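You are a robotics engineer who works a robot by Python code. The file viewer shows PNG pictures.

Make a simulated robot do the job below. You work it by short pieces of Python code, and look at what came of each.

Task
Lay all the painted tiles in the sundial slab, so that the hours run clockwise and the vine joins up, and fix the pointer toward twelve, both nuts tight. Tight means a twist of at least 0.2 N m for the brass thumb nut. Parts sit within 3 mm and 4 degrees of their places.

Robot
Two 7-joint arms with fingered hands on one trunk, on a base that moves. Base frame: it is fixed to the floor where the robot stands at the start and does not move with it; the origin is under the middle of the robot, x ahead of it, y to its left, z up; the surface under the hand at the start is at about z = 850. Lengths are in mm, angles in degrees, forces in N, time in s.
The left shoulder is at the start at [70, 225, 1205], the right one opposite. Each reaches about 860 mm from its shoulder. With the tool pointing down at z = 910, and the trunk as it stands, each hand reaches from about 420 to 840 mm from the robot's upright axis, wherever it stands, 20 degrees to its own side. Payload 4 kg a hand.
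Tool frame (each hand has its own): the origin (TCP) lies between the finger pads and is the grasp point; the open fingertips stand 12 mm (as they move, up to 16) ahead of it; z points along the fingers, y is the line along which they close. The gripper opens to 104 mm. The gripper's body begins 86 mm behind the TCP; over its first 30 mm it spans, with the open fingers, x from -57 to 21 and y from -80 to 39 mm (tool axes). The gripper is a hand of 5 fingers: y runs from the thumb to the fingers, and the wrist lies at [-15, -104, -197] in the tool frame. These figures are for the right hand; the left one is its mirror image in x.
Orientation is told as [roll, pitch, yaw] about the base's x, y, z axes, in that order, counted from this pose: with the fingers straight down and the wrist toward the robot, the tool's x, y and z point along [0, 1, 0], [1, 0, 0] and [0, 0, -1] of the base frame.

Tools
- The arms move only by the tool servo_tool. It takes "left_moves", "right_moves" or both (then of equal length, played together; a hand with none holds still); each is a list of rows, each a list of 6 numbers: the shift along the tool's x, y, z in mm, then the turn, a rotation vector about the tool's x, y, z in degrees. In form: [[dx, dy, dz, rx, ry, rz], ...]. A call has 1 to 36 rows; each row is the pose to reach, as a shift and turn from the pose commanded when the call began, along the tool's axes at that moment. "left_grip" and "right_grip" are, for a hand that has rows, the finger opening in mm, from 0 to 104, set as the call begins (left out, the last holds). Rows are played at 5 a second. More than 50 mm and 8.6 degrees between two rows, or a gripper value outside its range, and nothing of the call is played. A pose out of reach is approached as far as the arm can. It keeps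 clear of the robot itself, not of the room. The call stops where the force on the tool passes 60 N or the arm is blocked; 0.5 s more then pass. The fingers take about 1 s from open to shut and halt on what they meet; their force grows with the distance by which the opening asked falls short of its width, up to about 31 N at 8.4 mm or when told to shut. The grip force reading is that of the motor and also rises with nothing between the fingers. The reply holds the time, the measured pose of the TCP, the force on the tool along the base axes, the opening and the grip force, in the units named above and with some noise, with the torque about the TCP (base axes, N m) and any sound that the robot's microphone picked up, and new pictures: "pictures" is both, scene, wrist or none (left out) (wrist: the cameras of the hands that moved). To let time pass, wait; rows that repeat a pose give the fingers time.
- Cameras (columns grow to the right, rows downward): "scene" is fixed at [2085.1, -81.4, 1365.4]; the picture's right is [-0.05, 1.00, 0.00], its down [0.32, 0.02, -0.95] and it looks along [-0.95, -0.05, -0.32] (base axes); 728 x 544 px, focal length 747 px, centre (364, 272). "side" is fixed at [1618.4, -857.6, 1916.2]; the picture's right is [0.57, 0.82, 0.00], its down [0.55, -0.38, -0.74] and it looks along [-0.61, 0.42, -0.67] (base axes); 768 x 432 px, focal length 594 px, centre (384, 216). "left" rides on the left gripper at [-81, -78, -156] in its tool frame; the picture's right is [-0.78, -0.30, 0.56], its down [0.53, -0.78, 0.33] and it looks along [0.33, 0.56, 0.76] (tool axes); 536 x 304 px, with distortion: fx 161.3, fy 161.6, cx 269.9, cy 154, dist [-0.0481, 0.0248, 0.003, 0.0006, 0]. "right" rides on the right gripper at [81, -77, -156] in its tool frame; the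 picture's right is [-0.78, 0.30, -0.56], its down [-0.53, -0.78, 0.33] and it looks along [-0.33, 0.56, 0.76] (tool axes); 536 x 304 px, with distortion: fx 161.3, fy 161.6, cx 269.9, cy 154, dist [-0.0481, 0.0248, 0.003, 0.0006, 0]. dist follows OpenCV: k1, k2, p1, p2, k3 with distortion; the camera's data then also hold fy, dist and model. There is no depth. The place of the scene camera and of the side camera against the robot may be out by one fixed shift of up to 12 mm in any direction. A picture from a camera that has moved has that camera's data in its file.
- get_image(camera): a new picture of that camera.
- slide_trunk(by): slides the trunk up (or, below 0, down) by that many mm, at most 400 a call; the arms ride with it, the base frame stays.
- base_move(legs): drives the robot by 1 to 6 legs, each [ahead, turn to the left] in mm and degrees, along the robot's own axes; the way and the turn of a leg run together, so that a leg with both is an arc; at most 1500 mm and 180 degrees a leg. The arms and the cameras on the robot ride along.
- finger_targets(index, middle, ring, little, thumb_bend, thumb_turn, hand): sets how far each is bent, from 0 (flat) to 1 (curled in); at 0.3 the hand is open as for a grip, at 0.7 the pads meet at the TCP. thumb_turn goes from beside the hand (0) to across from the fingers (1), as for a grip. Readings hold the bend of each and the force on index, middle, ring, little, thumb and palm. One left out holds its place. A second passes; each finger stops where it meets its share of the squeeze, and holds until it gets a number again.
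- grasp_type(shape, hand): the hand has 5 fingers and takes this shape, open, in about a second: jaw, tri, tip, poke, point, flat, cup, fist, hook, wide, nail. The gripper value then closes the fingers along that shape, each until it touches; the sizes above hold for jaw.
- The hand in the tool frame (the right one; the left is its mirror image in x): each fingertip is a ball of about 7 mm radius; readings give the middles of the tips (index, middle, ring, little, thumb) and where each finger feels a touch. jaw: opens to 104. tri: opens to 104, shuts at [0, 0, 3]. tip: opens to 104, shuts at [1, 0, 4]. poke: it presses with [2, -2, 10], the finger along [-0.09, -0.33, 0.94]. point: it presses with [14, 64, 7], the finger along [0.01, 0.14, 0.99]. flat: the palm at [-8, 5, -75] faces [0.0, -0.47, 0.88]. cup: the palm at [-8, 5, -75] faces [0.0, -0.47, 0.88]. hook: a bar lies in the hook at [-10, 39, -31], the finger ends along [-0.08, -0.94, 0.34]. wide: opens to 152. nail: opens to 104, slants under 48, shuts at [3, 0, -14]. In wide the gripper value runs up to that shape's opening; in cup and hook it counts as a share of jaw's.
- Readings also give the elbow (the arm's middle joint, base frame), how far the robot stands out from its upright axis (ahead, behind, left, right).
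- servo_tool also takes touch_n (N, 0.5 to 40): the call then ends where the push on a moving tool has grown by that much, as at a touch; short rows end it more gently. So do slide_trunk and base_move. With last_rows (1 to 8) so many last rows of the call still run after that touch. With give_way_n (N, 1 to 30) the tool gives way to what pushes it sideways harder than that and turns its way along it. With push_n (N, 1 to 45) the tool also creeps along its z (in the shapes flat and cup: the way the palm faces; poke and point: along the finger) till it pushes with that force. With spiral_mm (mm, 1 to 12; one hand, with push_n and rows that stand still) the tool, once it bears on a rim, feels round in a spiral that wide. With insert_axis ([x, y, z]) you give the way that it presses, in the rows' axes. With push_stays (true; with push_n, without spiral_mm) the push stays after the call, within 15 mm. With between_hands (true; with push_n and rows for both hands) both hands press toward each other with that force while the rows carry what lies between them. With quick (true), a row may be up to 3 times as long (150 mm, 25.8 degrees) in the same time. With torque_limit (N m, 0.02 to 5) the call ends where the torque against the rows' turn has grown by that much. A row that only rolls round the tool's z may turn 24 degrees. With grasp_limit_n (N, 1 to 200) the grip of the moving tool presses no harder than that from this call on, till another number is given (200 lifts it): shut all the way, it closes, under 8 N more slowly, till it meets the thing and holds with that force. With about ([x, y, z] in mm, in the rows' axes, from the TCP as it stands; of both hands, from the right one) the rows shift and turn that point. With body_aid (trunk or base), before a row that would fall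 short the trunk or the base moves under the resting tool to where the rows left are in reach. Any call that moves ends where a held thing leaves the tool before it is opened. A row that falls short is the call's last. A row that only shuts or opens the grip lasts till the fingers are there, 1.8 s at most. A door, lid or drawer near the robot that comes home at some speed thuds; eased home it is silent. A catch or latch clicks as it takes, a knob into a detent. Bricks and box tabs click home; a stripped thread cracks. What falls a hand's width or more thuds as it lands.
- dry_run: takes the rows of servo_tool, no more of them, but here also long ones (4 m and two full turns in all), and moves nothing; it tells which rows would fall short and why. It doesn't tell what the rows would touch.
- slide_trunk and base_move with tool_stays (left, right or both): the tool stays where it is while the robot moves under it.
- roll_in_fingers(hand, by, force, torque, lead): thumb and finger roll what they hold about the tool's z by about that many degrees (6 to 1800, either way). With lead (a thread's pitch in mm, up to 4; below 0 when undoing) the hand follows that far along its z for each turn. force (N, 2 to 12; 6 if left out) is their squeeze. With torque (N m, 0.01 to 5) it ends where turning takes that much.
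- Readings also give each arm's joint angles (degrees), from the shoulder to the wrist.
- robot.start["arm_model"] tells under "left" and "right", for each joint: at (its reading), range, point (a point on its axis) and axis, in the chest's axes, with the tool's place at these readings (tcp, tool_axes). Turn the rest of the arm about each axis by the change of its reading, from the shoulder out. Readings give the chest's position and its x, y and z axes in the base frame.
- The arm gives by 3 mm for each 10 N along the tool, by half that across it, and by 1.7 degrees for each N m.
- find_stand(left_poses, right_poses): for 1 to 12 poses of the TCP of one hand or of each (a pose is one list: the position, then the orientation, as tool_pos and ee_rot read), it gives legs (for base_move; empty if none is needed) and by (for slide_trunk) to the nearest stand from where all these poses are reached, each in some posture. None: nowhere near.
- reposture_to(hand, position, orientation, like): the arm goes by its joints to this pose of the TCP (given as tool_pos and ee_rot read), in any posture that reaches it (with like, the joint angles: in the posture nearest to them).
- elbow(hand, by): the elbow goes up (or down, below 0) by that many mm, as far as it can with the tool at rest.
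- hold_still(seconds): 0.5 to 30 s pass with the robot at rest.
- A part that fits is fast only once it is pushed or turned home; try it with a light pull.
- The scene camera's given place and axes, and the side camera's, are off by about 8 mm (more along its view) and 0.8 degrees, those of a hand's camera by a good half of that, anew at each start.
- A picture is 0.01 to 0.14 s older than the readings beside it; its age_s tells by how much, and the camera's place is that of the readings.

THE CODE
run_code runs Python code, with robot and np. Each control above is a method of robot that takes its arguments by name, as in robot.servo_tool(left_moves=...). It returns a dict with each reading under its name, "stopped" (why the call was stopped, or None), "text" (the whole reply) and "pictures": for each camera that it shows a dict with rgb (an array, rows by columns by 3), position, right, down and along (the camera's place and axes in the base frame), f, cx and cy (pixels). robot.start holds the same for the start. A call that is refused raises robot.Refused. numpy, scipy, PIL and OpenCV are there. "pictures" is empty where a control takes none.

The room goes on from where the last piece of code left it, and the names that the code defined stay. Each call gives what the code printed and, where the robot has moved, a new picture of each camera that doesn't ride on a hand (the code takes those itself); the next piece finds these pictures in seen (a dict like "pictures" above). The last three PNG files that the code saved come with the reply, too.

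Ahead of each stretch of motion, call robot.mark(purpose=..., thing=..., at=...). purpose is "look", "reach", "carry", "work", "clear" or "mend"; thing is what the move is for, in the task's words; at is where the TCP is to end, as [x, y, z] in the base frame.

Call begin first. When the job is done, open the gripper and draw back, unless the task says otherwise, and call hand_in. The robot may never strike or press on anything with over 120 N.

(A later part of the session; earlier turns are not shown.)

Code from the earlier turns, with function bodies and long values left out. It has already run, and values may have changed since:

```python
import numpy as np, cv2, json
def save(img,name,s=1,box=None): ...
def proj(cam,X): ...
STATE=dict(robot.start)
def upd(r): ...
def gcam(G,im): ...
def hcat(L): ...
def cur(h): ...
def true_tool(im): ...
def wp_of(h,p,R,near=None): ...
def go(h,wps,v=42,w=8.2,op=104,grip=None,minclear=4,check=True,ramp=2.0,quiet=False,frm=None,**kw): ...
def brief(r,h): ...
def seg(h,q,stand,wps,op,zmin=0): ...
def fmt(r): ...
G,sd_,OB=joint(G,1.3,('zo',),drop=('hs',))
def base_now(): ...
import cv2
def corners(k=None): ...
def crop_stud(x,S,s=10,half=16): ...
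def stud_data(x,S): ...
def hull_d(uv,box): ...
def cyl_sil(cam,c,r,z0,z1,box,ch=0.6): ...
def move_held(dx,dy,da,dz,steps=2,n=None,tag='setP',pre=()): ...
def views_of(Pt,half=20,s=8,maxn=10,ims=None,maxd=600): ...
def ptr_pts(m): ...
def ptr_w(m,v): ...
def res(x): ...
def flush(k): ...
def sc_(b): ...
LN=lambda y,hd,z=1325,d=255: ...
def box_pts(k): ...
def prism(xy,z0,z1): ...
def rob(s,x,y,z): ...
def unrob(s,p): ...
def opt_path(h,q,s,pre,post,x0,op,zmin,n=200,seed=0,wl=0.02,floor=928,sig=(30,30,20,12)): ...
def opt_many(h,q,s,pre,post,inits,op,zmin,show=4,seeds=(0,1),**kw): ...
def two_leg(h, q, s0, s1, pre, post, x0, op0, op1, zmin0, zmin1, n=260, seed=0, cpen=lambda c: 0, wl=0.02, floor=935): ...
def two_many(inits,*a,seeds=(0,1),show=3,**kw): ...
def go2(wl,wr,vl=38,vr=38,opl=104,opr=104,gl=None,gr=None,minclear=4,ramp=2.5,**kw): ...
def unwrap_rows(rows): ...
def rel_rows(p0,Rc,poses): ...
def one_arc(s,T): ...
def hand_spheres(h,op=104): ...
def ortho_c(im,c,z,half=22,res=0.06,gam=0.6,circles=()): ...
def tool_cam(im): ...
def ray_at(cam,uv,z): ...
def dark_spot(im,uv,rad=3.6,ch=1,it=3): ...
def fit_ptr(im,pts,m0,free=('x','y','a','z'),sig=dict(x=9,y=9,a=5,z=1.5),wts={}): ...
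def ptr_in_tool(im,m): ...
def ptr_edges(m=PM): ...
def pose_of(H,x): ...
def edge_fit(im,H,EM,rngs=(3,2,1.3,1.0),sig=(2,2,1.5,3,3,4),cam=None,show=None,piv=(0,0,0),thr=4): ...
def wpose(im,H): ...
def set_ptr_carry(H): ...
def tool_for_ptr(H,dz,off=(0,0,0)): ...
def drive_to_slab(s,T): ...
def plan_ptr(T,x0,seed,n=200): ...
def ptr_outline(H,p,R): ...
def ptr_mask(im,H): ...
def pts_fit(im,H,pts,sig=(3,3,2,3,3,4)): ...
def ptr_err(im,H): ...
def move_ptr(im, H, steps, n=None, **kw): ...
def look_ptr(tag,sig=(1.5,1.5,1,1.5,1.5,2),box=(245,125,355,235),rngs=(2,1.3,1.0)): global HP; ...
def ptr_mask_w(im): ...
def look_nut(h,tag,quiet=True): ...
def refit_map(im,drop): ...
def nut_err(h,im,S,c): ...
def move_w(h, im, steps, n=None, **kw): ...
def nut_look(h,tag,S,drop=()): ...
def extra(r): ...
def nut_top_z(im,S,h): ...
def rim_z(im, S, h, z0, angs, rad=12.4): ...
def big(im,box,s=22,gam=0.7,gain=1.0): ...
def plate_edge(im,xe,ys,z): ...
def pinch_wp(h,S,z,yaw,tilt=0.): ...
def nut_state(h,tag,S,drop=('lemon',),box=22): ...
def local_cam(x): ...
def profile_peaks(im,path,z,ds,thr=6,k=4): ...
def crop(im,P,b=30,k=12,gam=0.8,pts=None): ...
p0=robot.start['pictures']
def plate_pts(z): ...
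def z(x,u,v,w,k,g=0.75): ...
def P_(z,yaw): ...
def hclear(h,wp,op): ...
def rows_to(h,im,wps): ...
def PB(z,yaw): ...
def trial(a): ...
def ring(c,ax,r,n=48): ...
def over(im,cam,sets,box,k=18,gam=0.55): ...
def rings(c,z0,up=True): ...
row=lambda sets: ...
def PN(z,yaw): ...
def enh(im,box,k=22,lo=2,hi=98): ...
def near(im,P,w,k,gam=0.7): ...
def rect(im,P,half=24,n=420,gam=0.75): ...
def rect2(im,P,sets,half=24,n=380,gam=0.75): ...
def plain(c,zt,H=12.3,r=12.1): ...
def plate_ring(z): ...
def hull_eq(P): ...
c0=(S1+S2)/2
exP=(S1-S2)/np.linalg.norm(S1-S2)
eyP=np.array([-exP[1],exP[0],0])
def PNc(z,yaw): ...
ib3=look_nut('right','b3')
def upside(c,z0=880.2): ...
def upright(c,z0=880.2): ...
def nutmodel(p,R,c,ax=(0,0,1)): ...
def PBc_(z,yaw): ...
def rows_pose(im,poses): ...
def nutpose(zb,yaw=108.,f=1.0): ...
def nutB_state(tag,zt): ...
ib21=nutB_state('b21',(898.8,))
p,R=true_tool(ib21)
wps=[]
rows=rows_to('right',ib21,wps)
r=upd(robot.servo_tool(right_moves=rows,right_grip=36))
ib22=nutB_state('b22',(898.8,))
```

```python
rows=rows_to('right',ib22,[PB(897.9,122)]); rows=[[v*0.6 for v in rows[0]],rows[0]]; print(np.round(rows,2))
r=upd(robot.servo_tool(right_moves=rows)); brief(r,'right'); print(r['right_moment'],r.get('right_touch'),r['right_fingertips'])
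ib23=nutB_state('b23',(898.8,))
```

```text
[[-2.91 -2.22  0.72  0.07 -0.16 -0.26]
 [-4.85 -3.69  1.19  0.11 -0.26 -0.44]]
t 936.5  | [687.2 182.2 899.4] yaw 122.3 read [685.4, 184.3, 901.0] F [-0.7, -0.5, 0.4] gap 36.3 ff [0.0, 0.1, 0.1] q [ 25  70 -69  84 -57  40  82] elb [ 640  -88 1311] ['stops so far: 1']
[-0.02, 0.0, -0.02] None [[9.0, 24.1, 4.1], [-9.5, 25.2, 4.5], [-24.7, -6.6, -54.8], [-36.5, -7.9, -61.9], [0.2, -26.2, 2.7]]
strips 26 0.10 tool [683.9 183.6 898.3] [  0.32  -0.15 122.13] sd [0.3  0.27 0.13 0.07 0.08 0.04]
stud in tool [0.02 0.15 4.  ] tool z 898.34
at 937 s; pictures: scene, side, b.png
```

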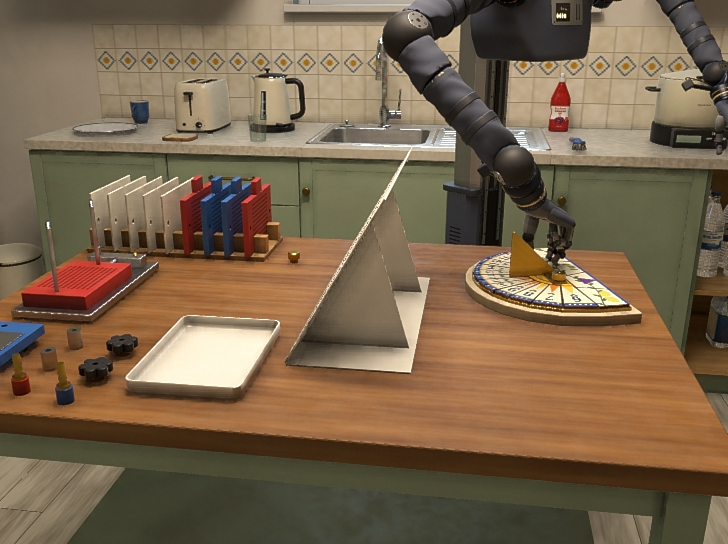

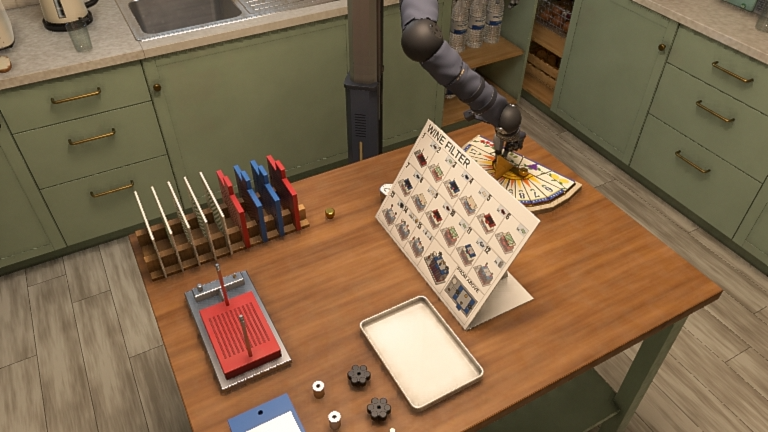

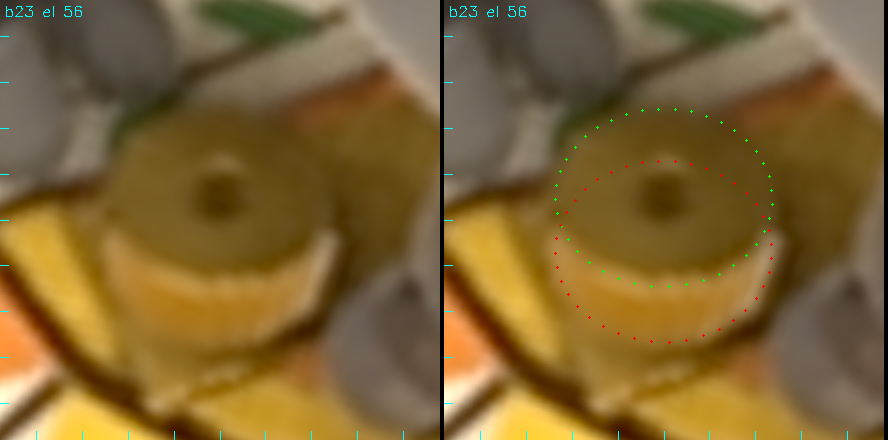

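```python
robot.mark(purpose='work',thing='second brass thumb nut, tighten',at=[683.9,183.6,898.3])
r=upd(robot.servo_tool(right_moves=[[0,0,0,0,0,0]]*5,right_grip=4,grasp_limit_n=27)); brief(r,'right'); print(r['right_moment'],r.get('right_touch'),r['right_fingertips'])
ff=r['right_finger forces']; F=np.array(r['right_ft_force'])
if min(ff[i] for i in (0,1,4))>3 and abs(r['right_moment'][2])<0.08 and np.linalg.norm(F[:2])<4.5:
    rows=[[0,0,0,0,0,2.0*(i+1)] for i in range(18)]
    r=upd(robot.servo_tool(right_moves=rows,torque_limit=0.30,about=[0,0.2,0])); brief(r,'right'); print(r['stopped'],r['right_moment'],r.get('right_touch'),r['right_fingertips'],extra(r))
```

```text
t 938.6  | [685.6 181.3 899. ] yaw 122.3 read [685.1, 182.2, 900.7] F [-0.4, 0.3, -0.2] gap 16.0 ff [7.0, 9.4, 16.5] q [ 25  70 -69  84 -57  40  82] elb [ 641  -90 1314] ['stops so far: 1']
[-0.02, 0.03, -0.02] [[6.1, 10.1, 2.3], [-7.0, 9.5, 3.4], None, None, [0.0, -11.1, 3.0]] [[8.9, 14.1, 2.3], [-8.5, 13.3, 4.0], [-24.7, -6.8, -61.5], [-35.4, -8.1, -66.8], [0.5, -16.4, 3.1]]
t 944.1 stopped in row 17 (right hand): the torque grew by the amount asked; the commanded pose is | [685.5 181.  898. ] yaw 90.0 read [683.9, 181.3, 899.8] F [1.3, -3.0, 0.5] gap 14.5 ff [20.2, 14.9, 26.9] q [ 23  76 -77  95 -60  10 112] elb [ 635 -107 1337] ['stops so far: 1']
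stopped in row 17 (right hand): the torque grew by the amount asked; the commanded pose is now the measured one [-0.01, -0.04, 0.33] [[6.9, 10.8, 2.9], [-7.3, 9.8, 2.4], None, None, [1.2, -11.5, 2.8]] [[10.5, 11.9, 2.5], [-9.1, 13.7, 3.3], [-24.7, -4.5, -65.0], [-37.2, -4.3, -70.7], [1.0, -14.5, 2.1]] ['t: 944.1', "right joints allow a turn about the tool's z of: [0.0, -260.0]", 'stops so far: 1', 'stopped in row 17 (right hand): the torque grew by the amount asked; the commanded pose is now the measured one']
at 944 s; pictures: scene, side
```

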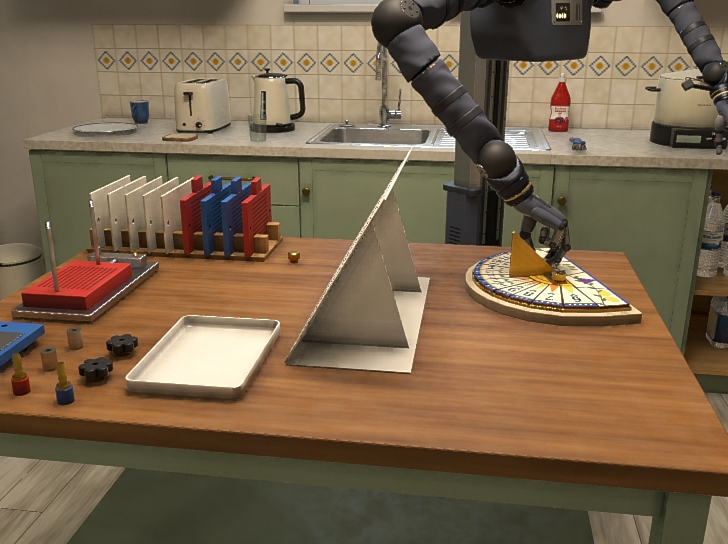

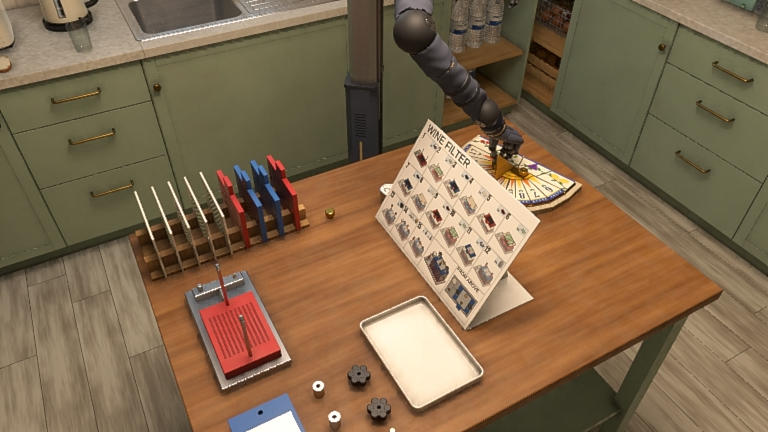

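```python
robot.mark(purpose='clear',thing='second brass thumb nut',at=[625.,200.,1050.])
r=upd(robot.servo_tool(right_moves=[[0,0,0,0,0,0]],right_grip=44)); brief(r,'right'); print(r['right_moment'],r.get('right_touch'))
s1=base_now(); qR=np.array(STATE['right_joint angles']); wR=wp_of('right',*cur('right'))
wps=[(wR[0]+[0,0,28],93,0),(wR[0]+[-12,4,80],104,0),(np.array([625.,200.,1050.]),122,0)]
q3,r1=seg('right',qR,s1,[wR]+wps,60); print(fmt(r1))
r=go('right',wps,v=26,op=60,grip=70,ramp=2.5,minclear=0.5)
ie=look_nut('right','end')
save(cv2.resize(ie['rgb'].astype(np.uint8),None,fx=2.6,fy=2.6,interpolation=cv2.INTER_CUBIC),'b.png')
```

```text
t 945.7  | [684.8 181.1 897.5] yaw 89.5 read [683.9, 181.7, 899.8] F [-0.4, 0.4, 0.4] gap 44.9 ff [0.1, 0.1, 0.1] q [ 24  76 -77  95 -60  10 112] elb [ 636 -112 1339] ['stops so far: 1']
[-0.01, 0.0, -0.01] None
m34(J4) arm 49 card hand 17 pplate body 224 err 1 dq 4 n 6 q [33, 89, -70, 118, -68, 37, 109]
rows 9 clear (9.3, 'pplate', 0.0) t 948.0  | [ 626.6  199.4 1050.9] yaw 122.2 read [624.2, 200.0, 1051.6] F [0.2, 0.1, 1.4] gap 67.6 ff [0.1, 0.0, 0.0] q [ 34  89 -69 118 -69  38 110] elb [ 628 -136 1410] ['stops so far: 1']
strips 26 0.16 tool [ 623.9  199.8 1051.2] [ -0.35  -0.4  122.11] sd [0.59 0.57 0.4  0.09 0.09 0.06]
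at 948 s; pictures: scene, side, b.png
```

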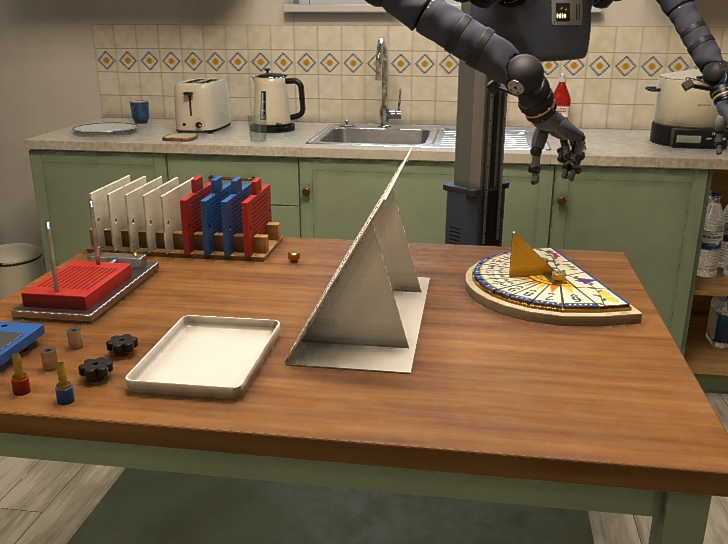

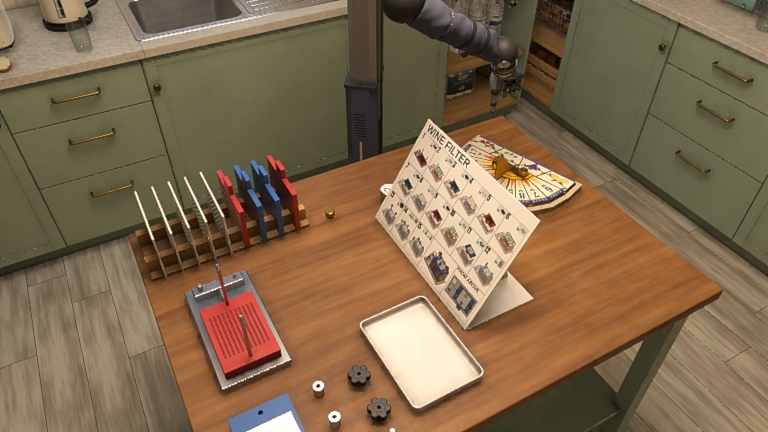

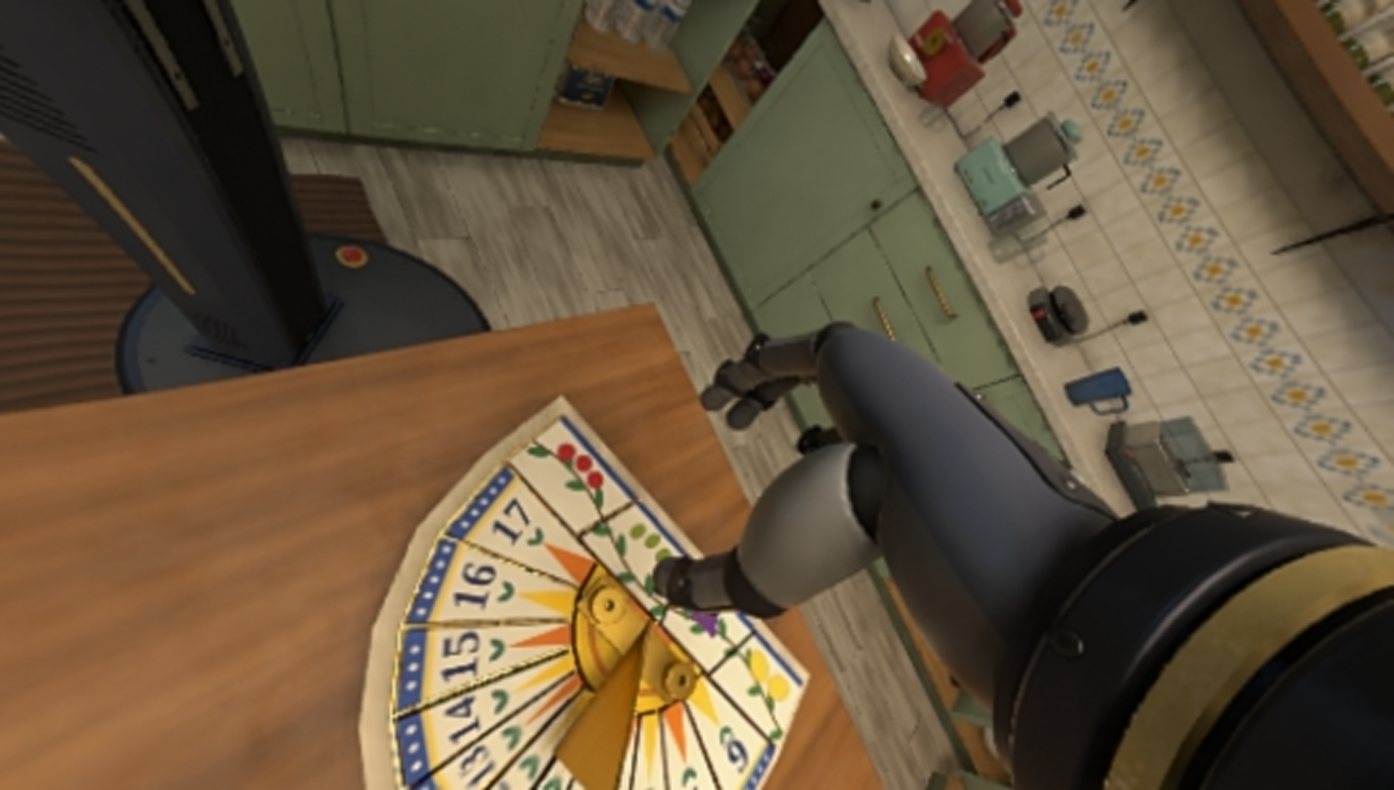

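```python
def topview(im,z=880.2,k=2.2):
    cam=gcam(G,im); a=np.arange(-215,215,1/k); b=np.arange(-205,110,1/k); A_,B_=np.meshgrid(a,b)
    W=c0+A_[...,None]*exP-B_[...,None]*(-eyP)+[0,0,z]
    W=c0+A_[...,None]*(-exP)+B_[...,None]*eyP*1+[0,0,z]
    uv=np.array(proj(cam,W.reshape(-1,3))).reshape(len(b),len(a),2).astype(np.float32)
    o=cv2.remap(im['rgb'].astype(np.float32),uv[...,0],uv[...,1],cv2.INTER_CUBIC); return np.clip(o,0,255).astype(np.uint8)
save(hcat([topview(ib3,k=1.8),topview(ie,k=1.8)]),'b.png')
out=[]
for nm in ('scene','side'):
    a=np.mean([robot.get_image(camera=nm)['pictures'][nm]['rgb'].astype(float) for i in range(6)],0); b=p0[nm]['rgb'].astype(float)
    d=np.clip(np.abs(cv2.GaussianBlur(a,(0,0),0.8)-cv2.GaussianBlur(b,(0,0),0.8)).max(2)*4,0,255)
    out.append(np.repeat(d[...,None],3,2).astype(np.uint8)[:432] if nm=='side' else np.repeat(d[...,None],3,2).astype(np.uint8)[60:492])
save(hcat(out),'c.png')
a=np.mean([robot.get_image(camera='scene')['pictures']['scene']['rgb'].astype(float) for i in range(10)],0)
save(cv2.resize(a[222:335,455:655].astype(np.uint8),None,fx=7,fy=7,interpolation=cv2.INTER_CUBIC),'d.png')
```

```text
at 948 s; pictures: b.png, c.png, d.png
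```

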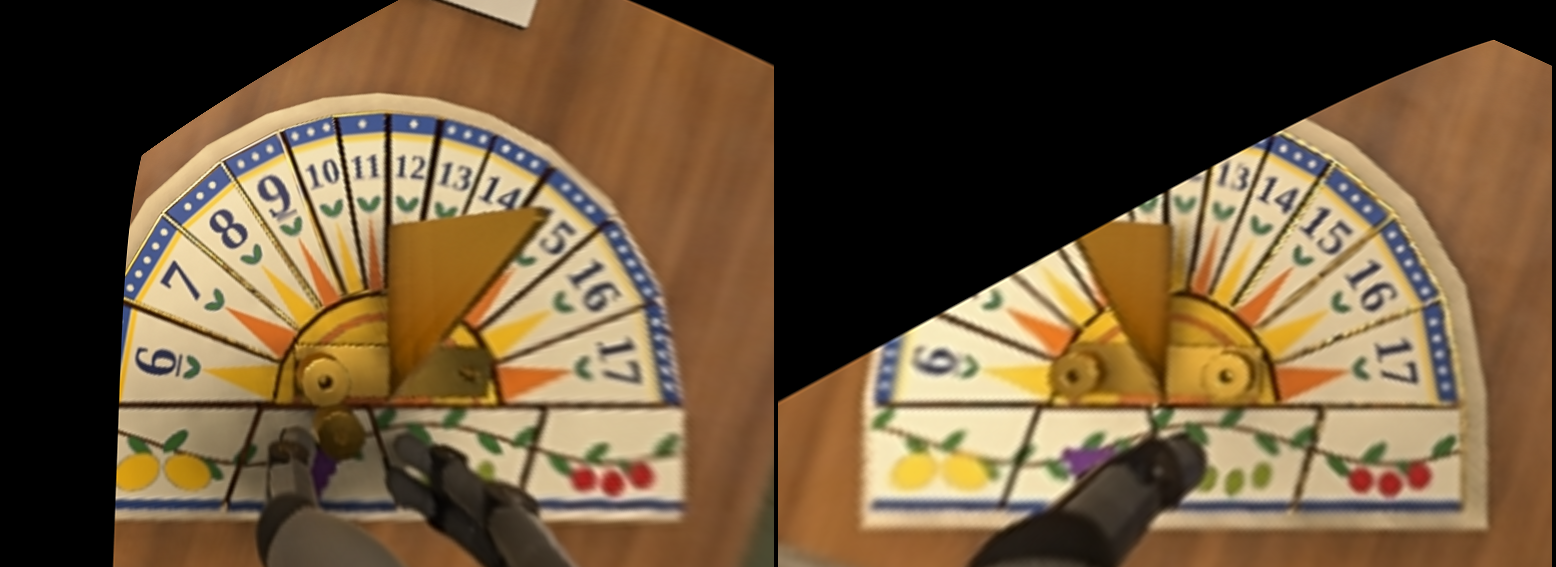

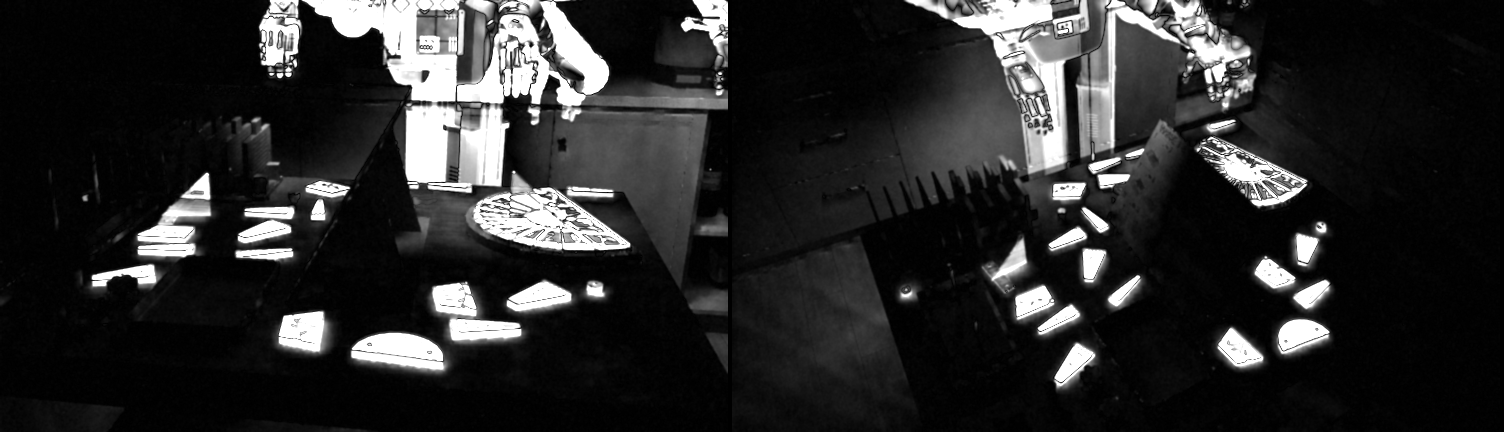

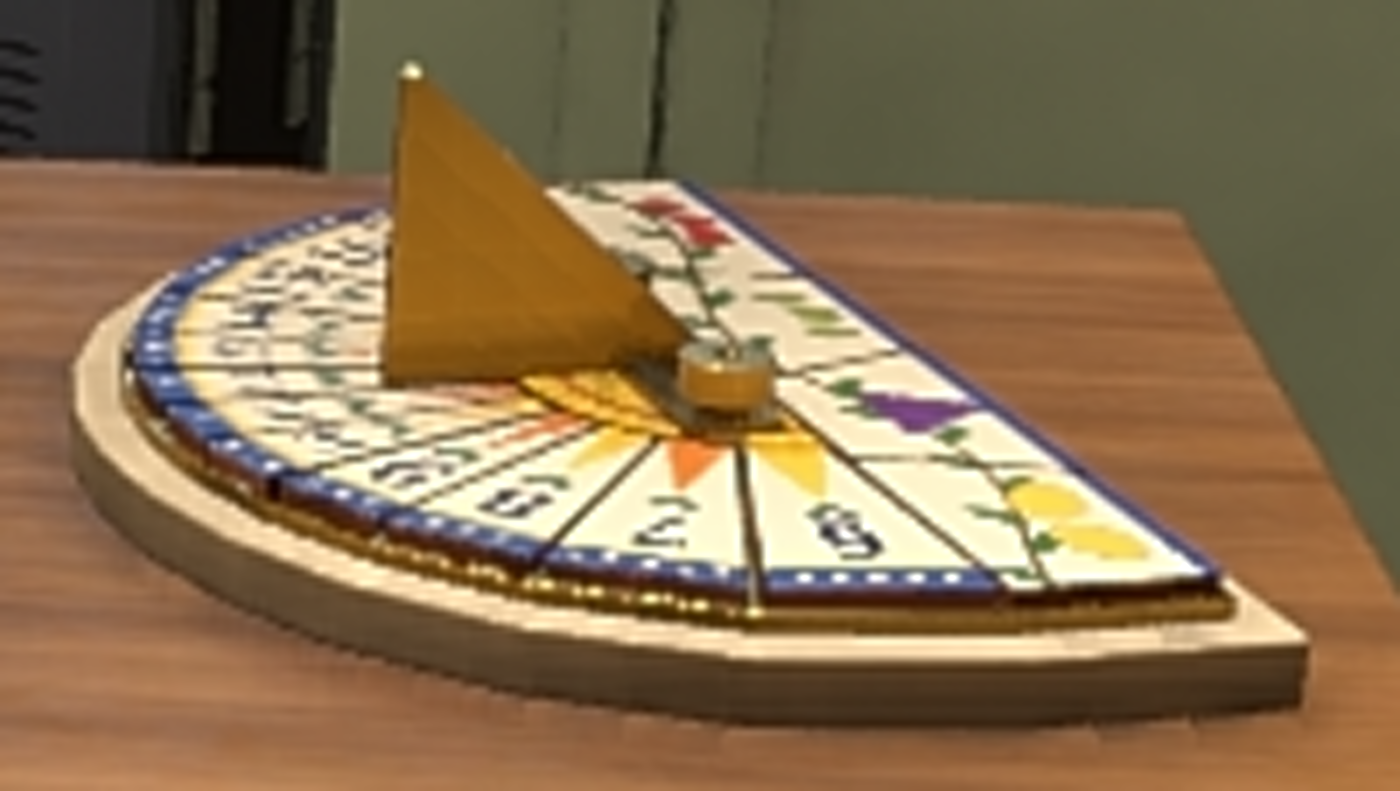

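Request:
hand_in()

```text
Handed in.
```

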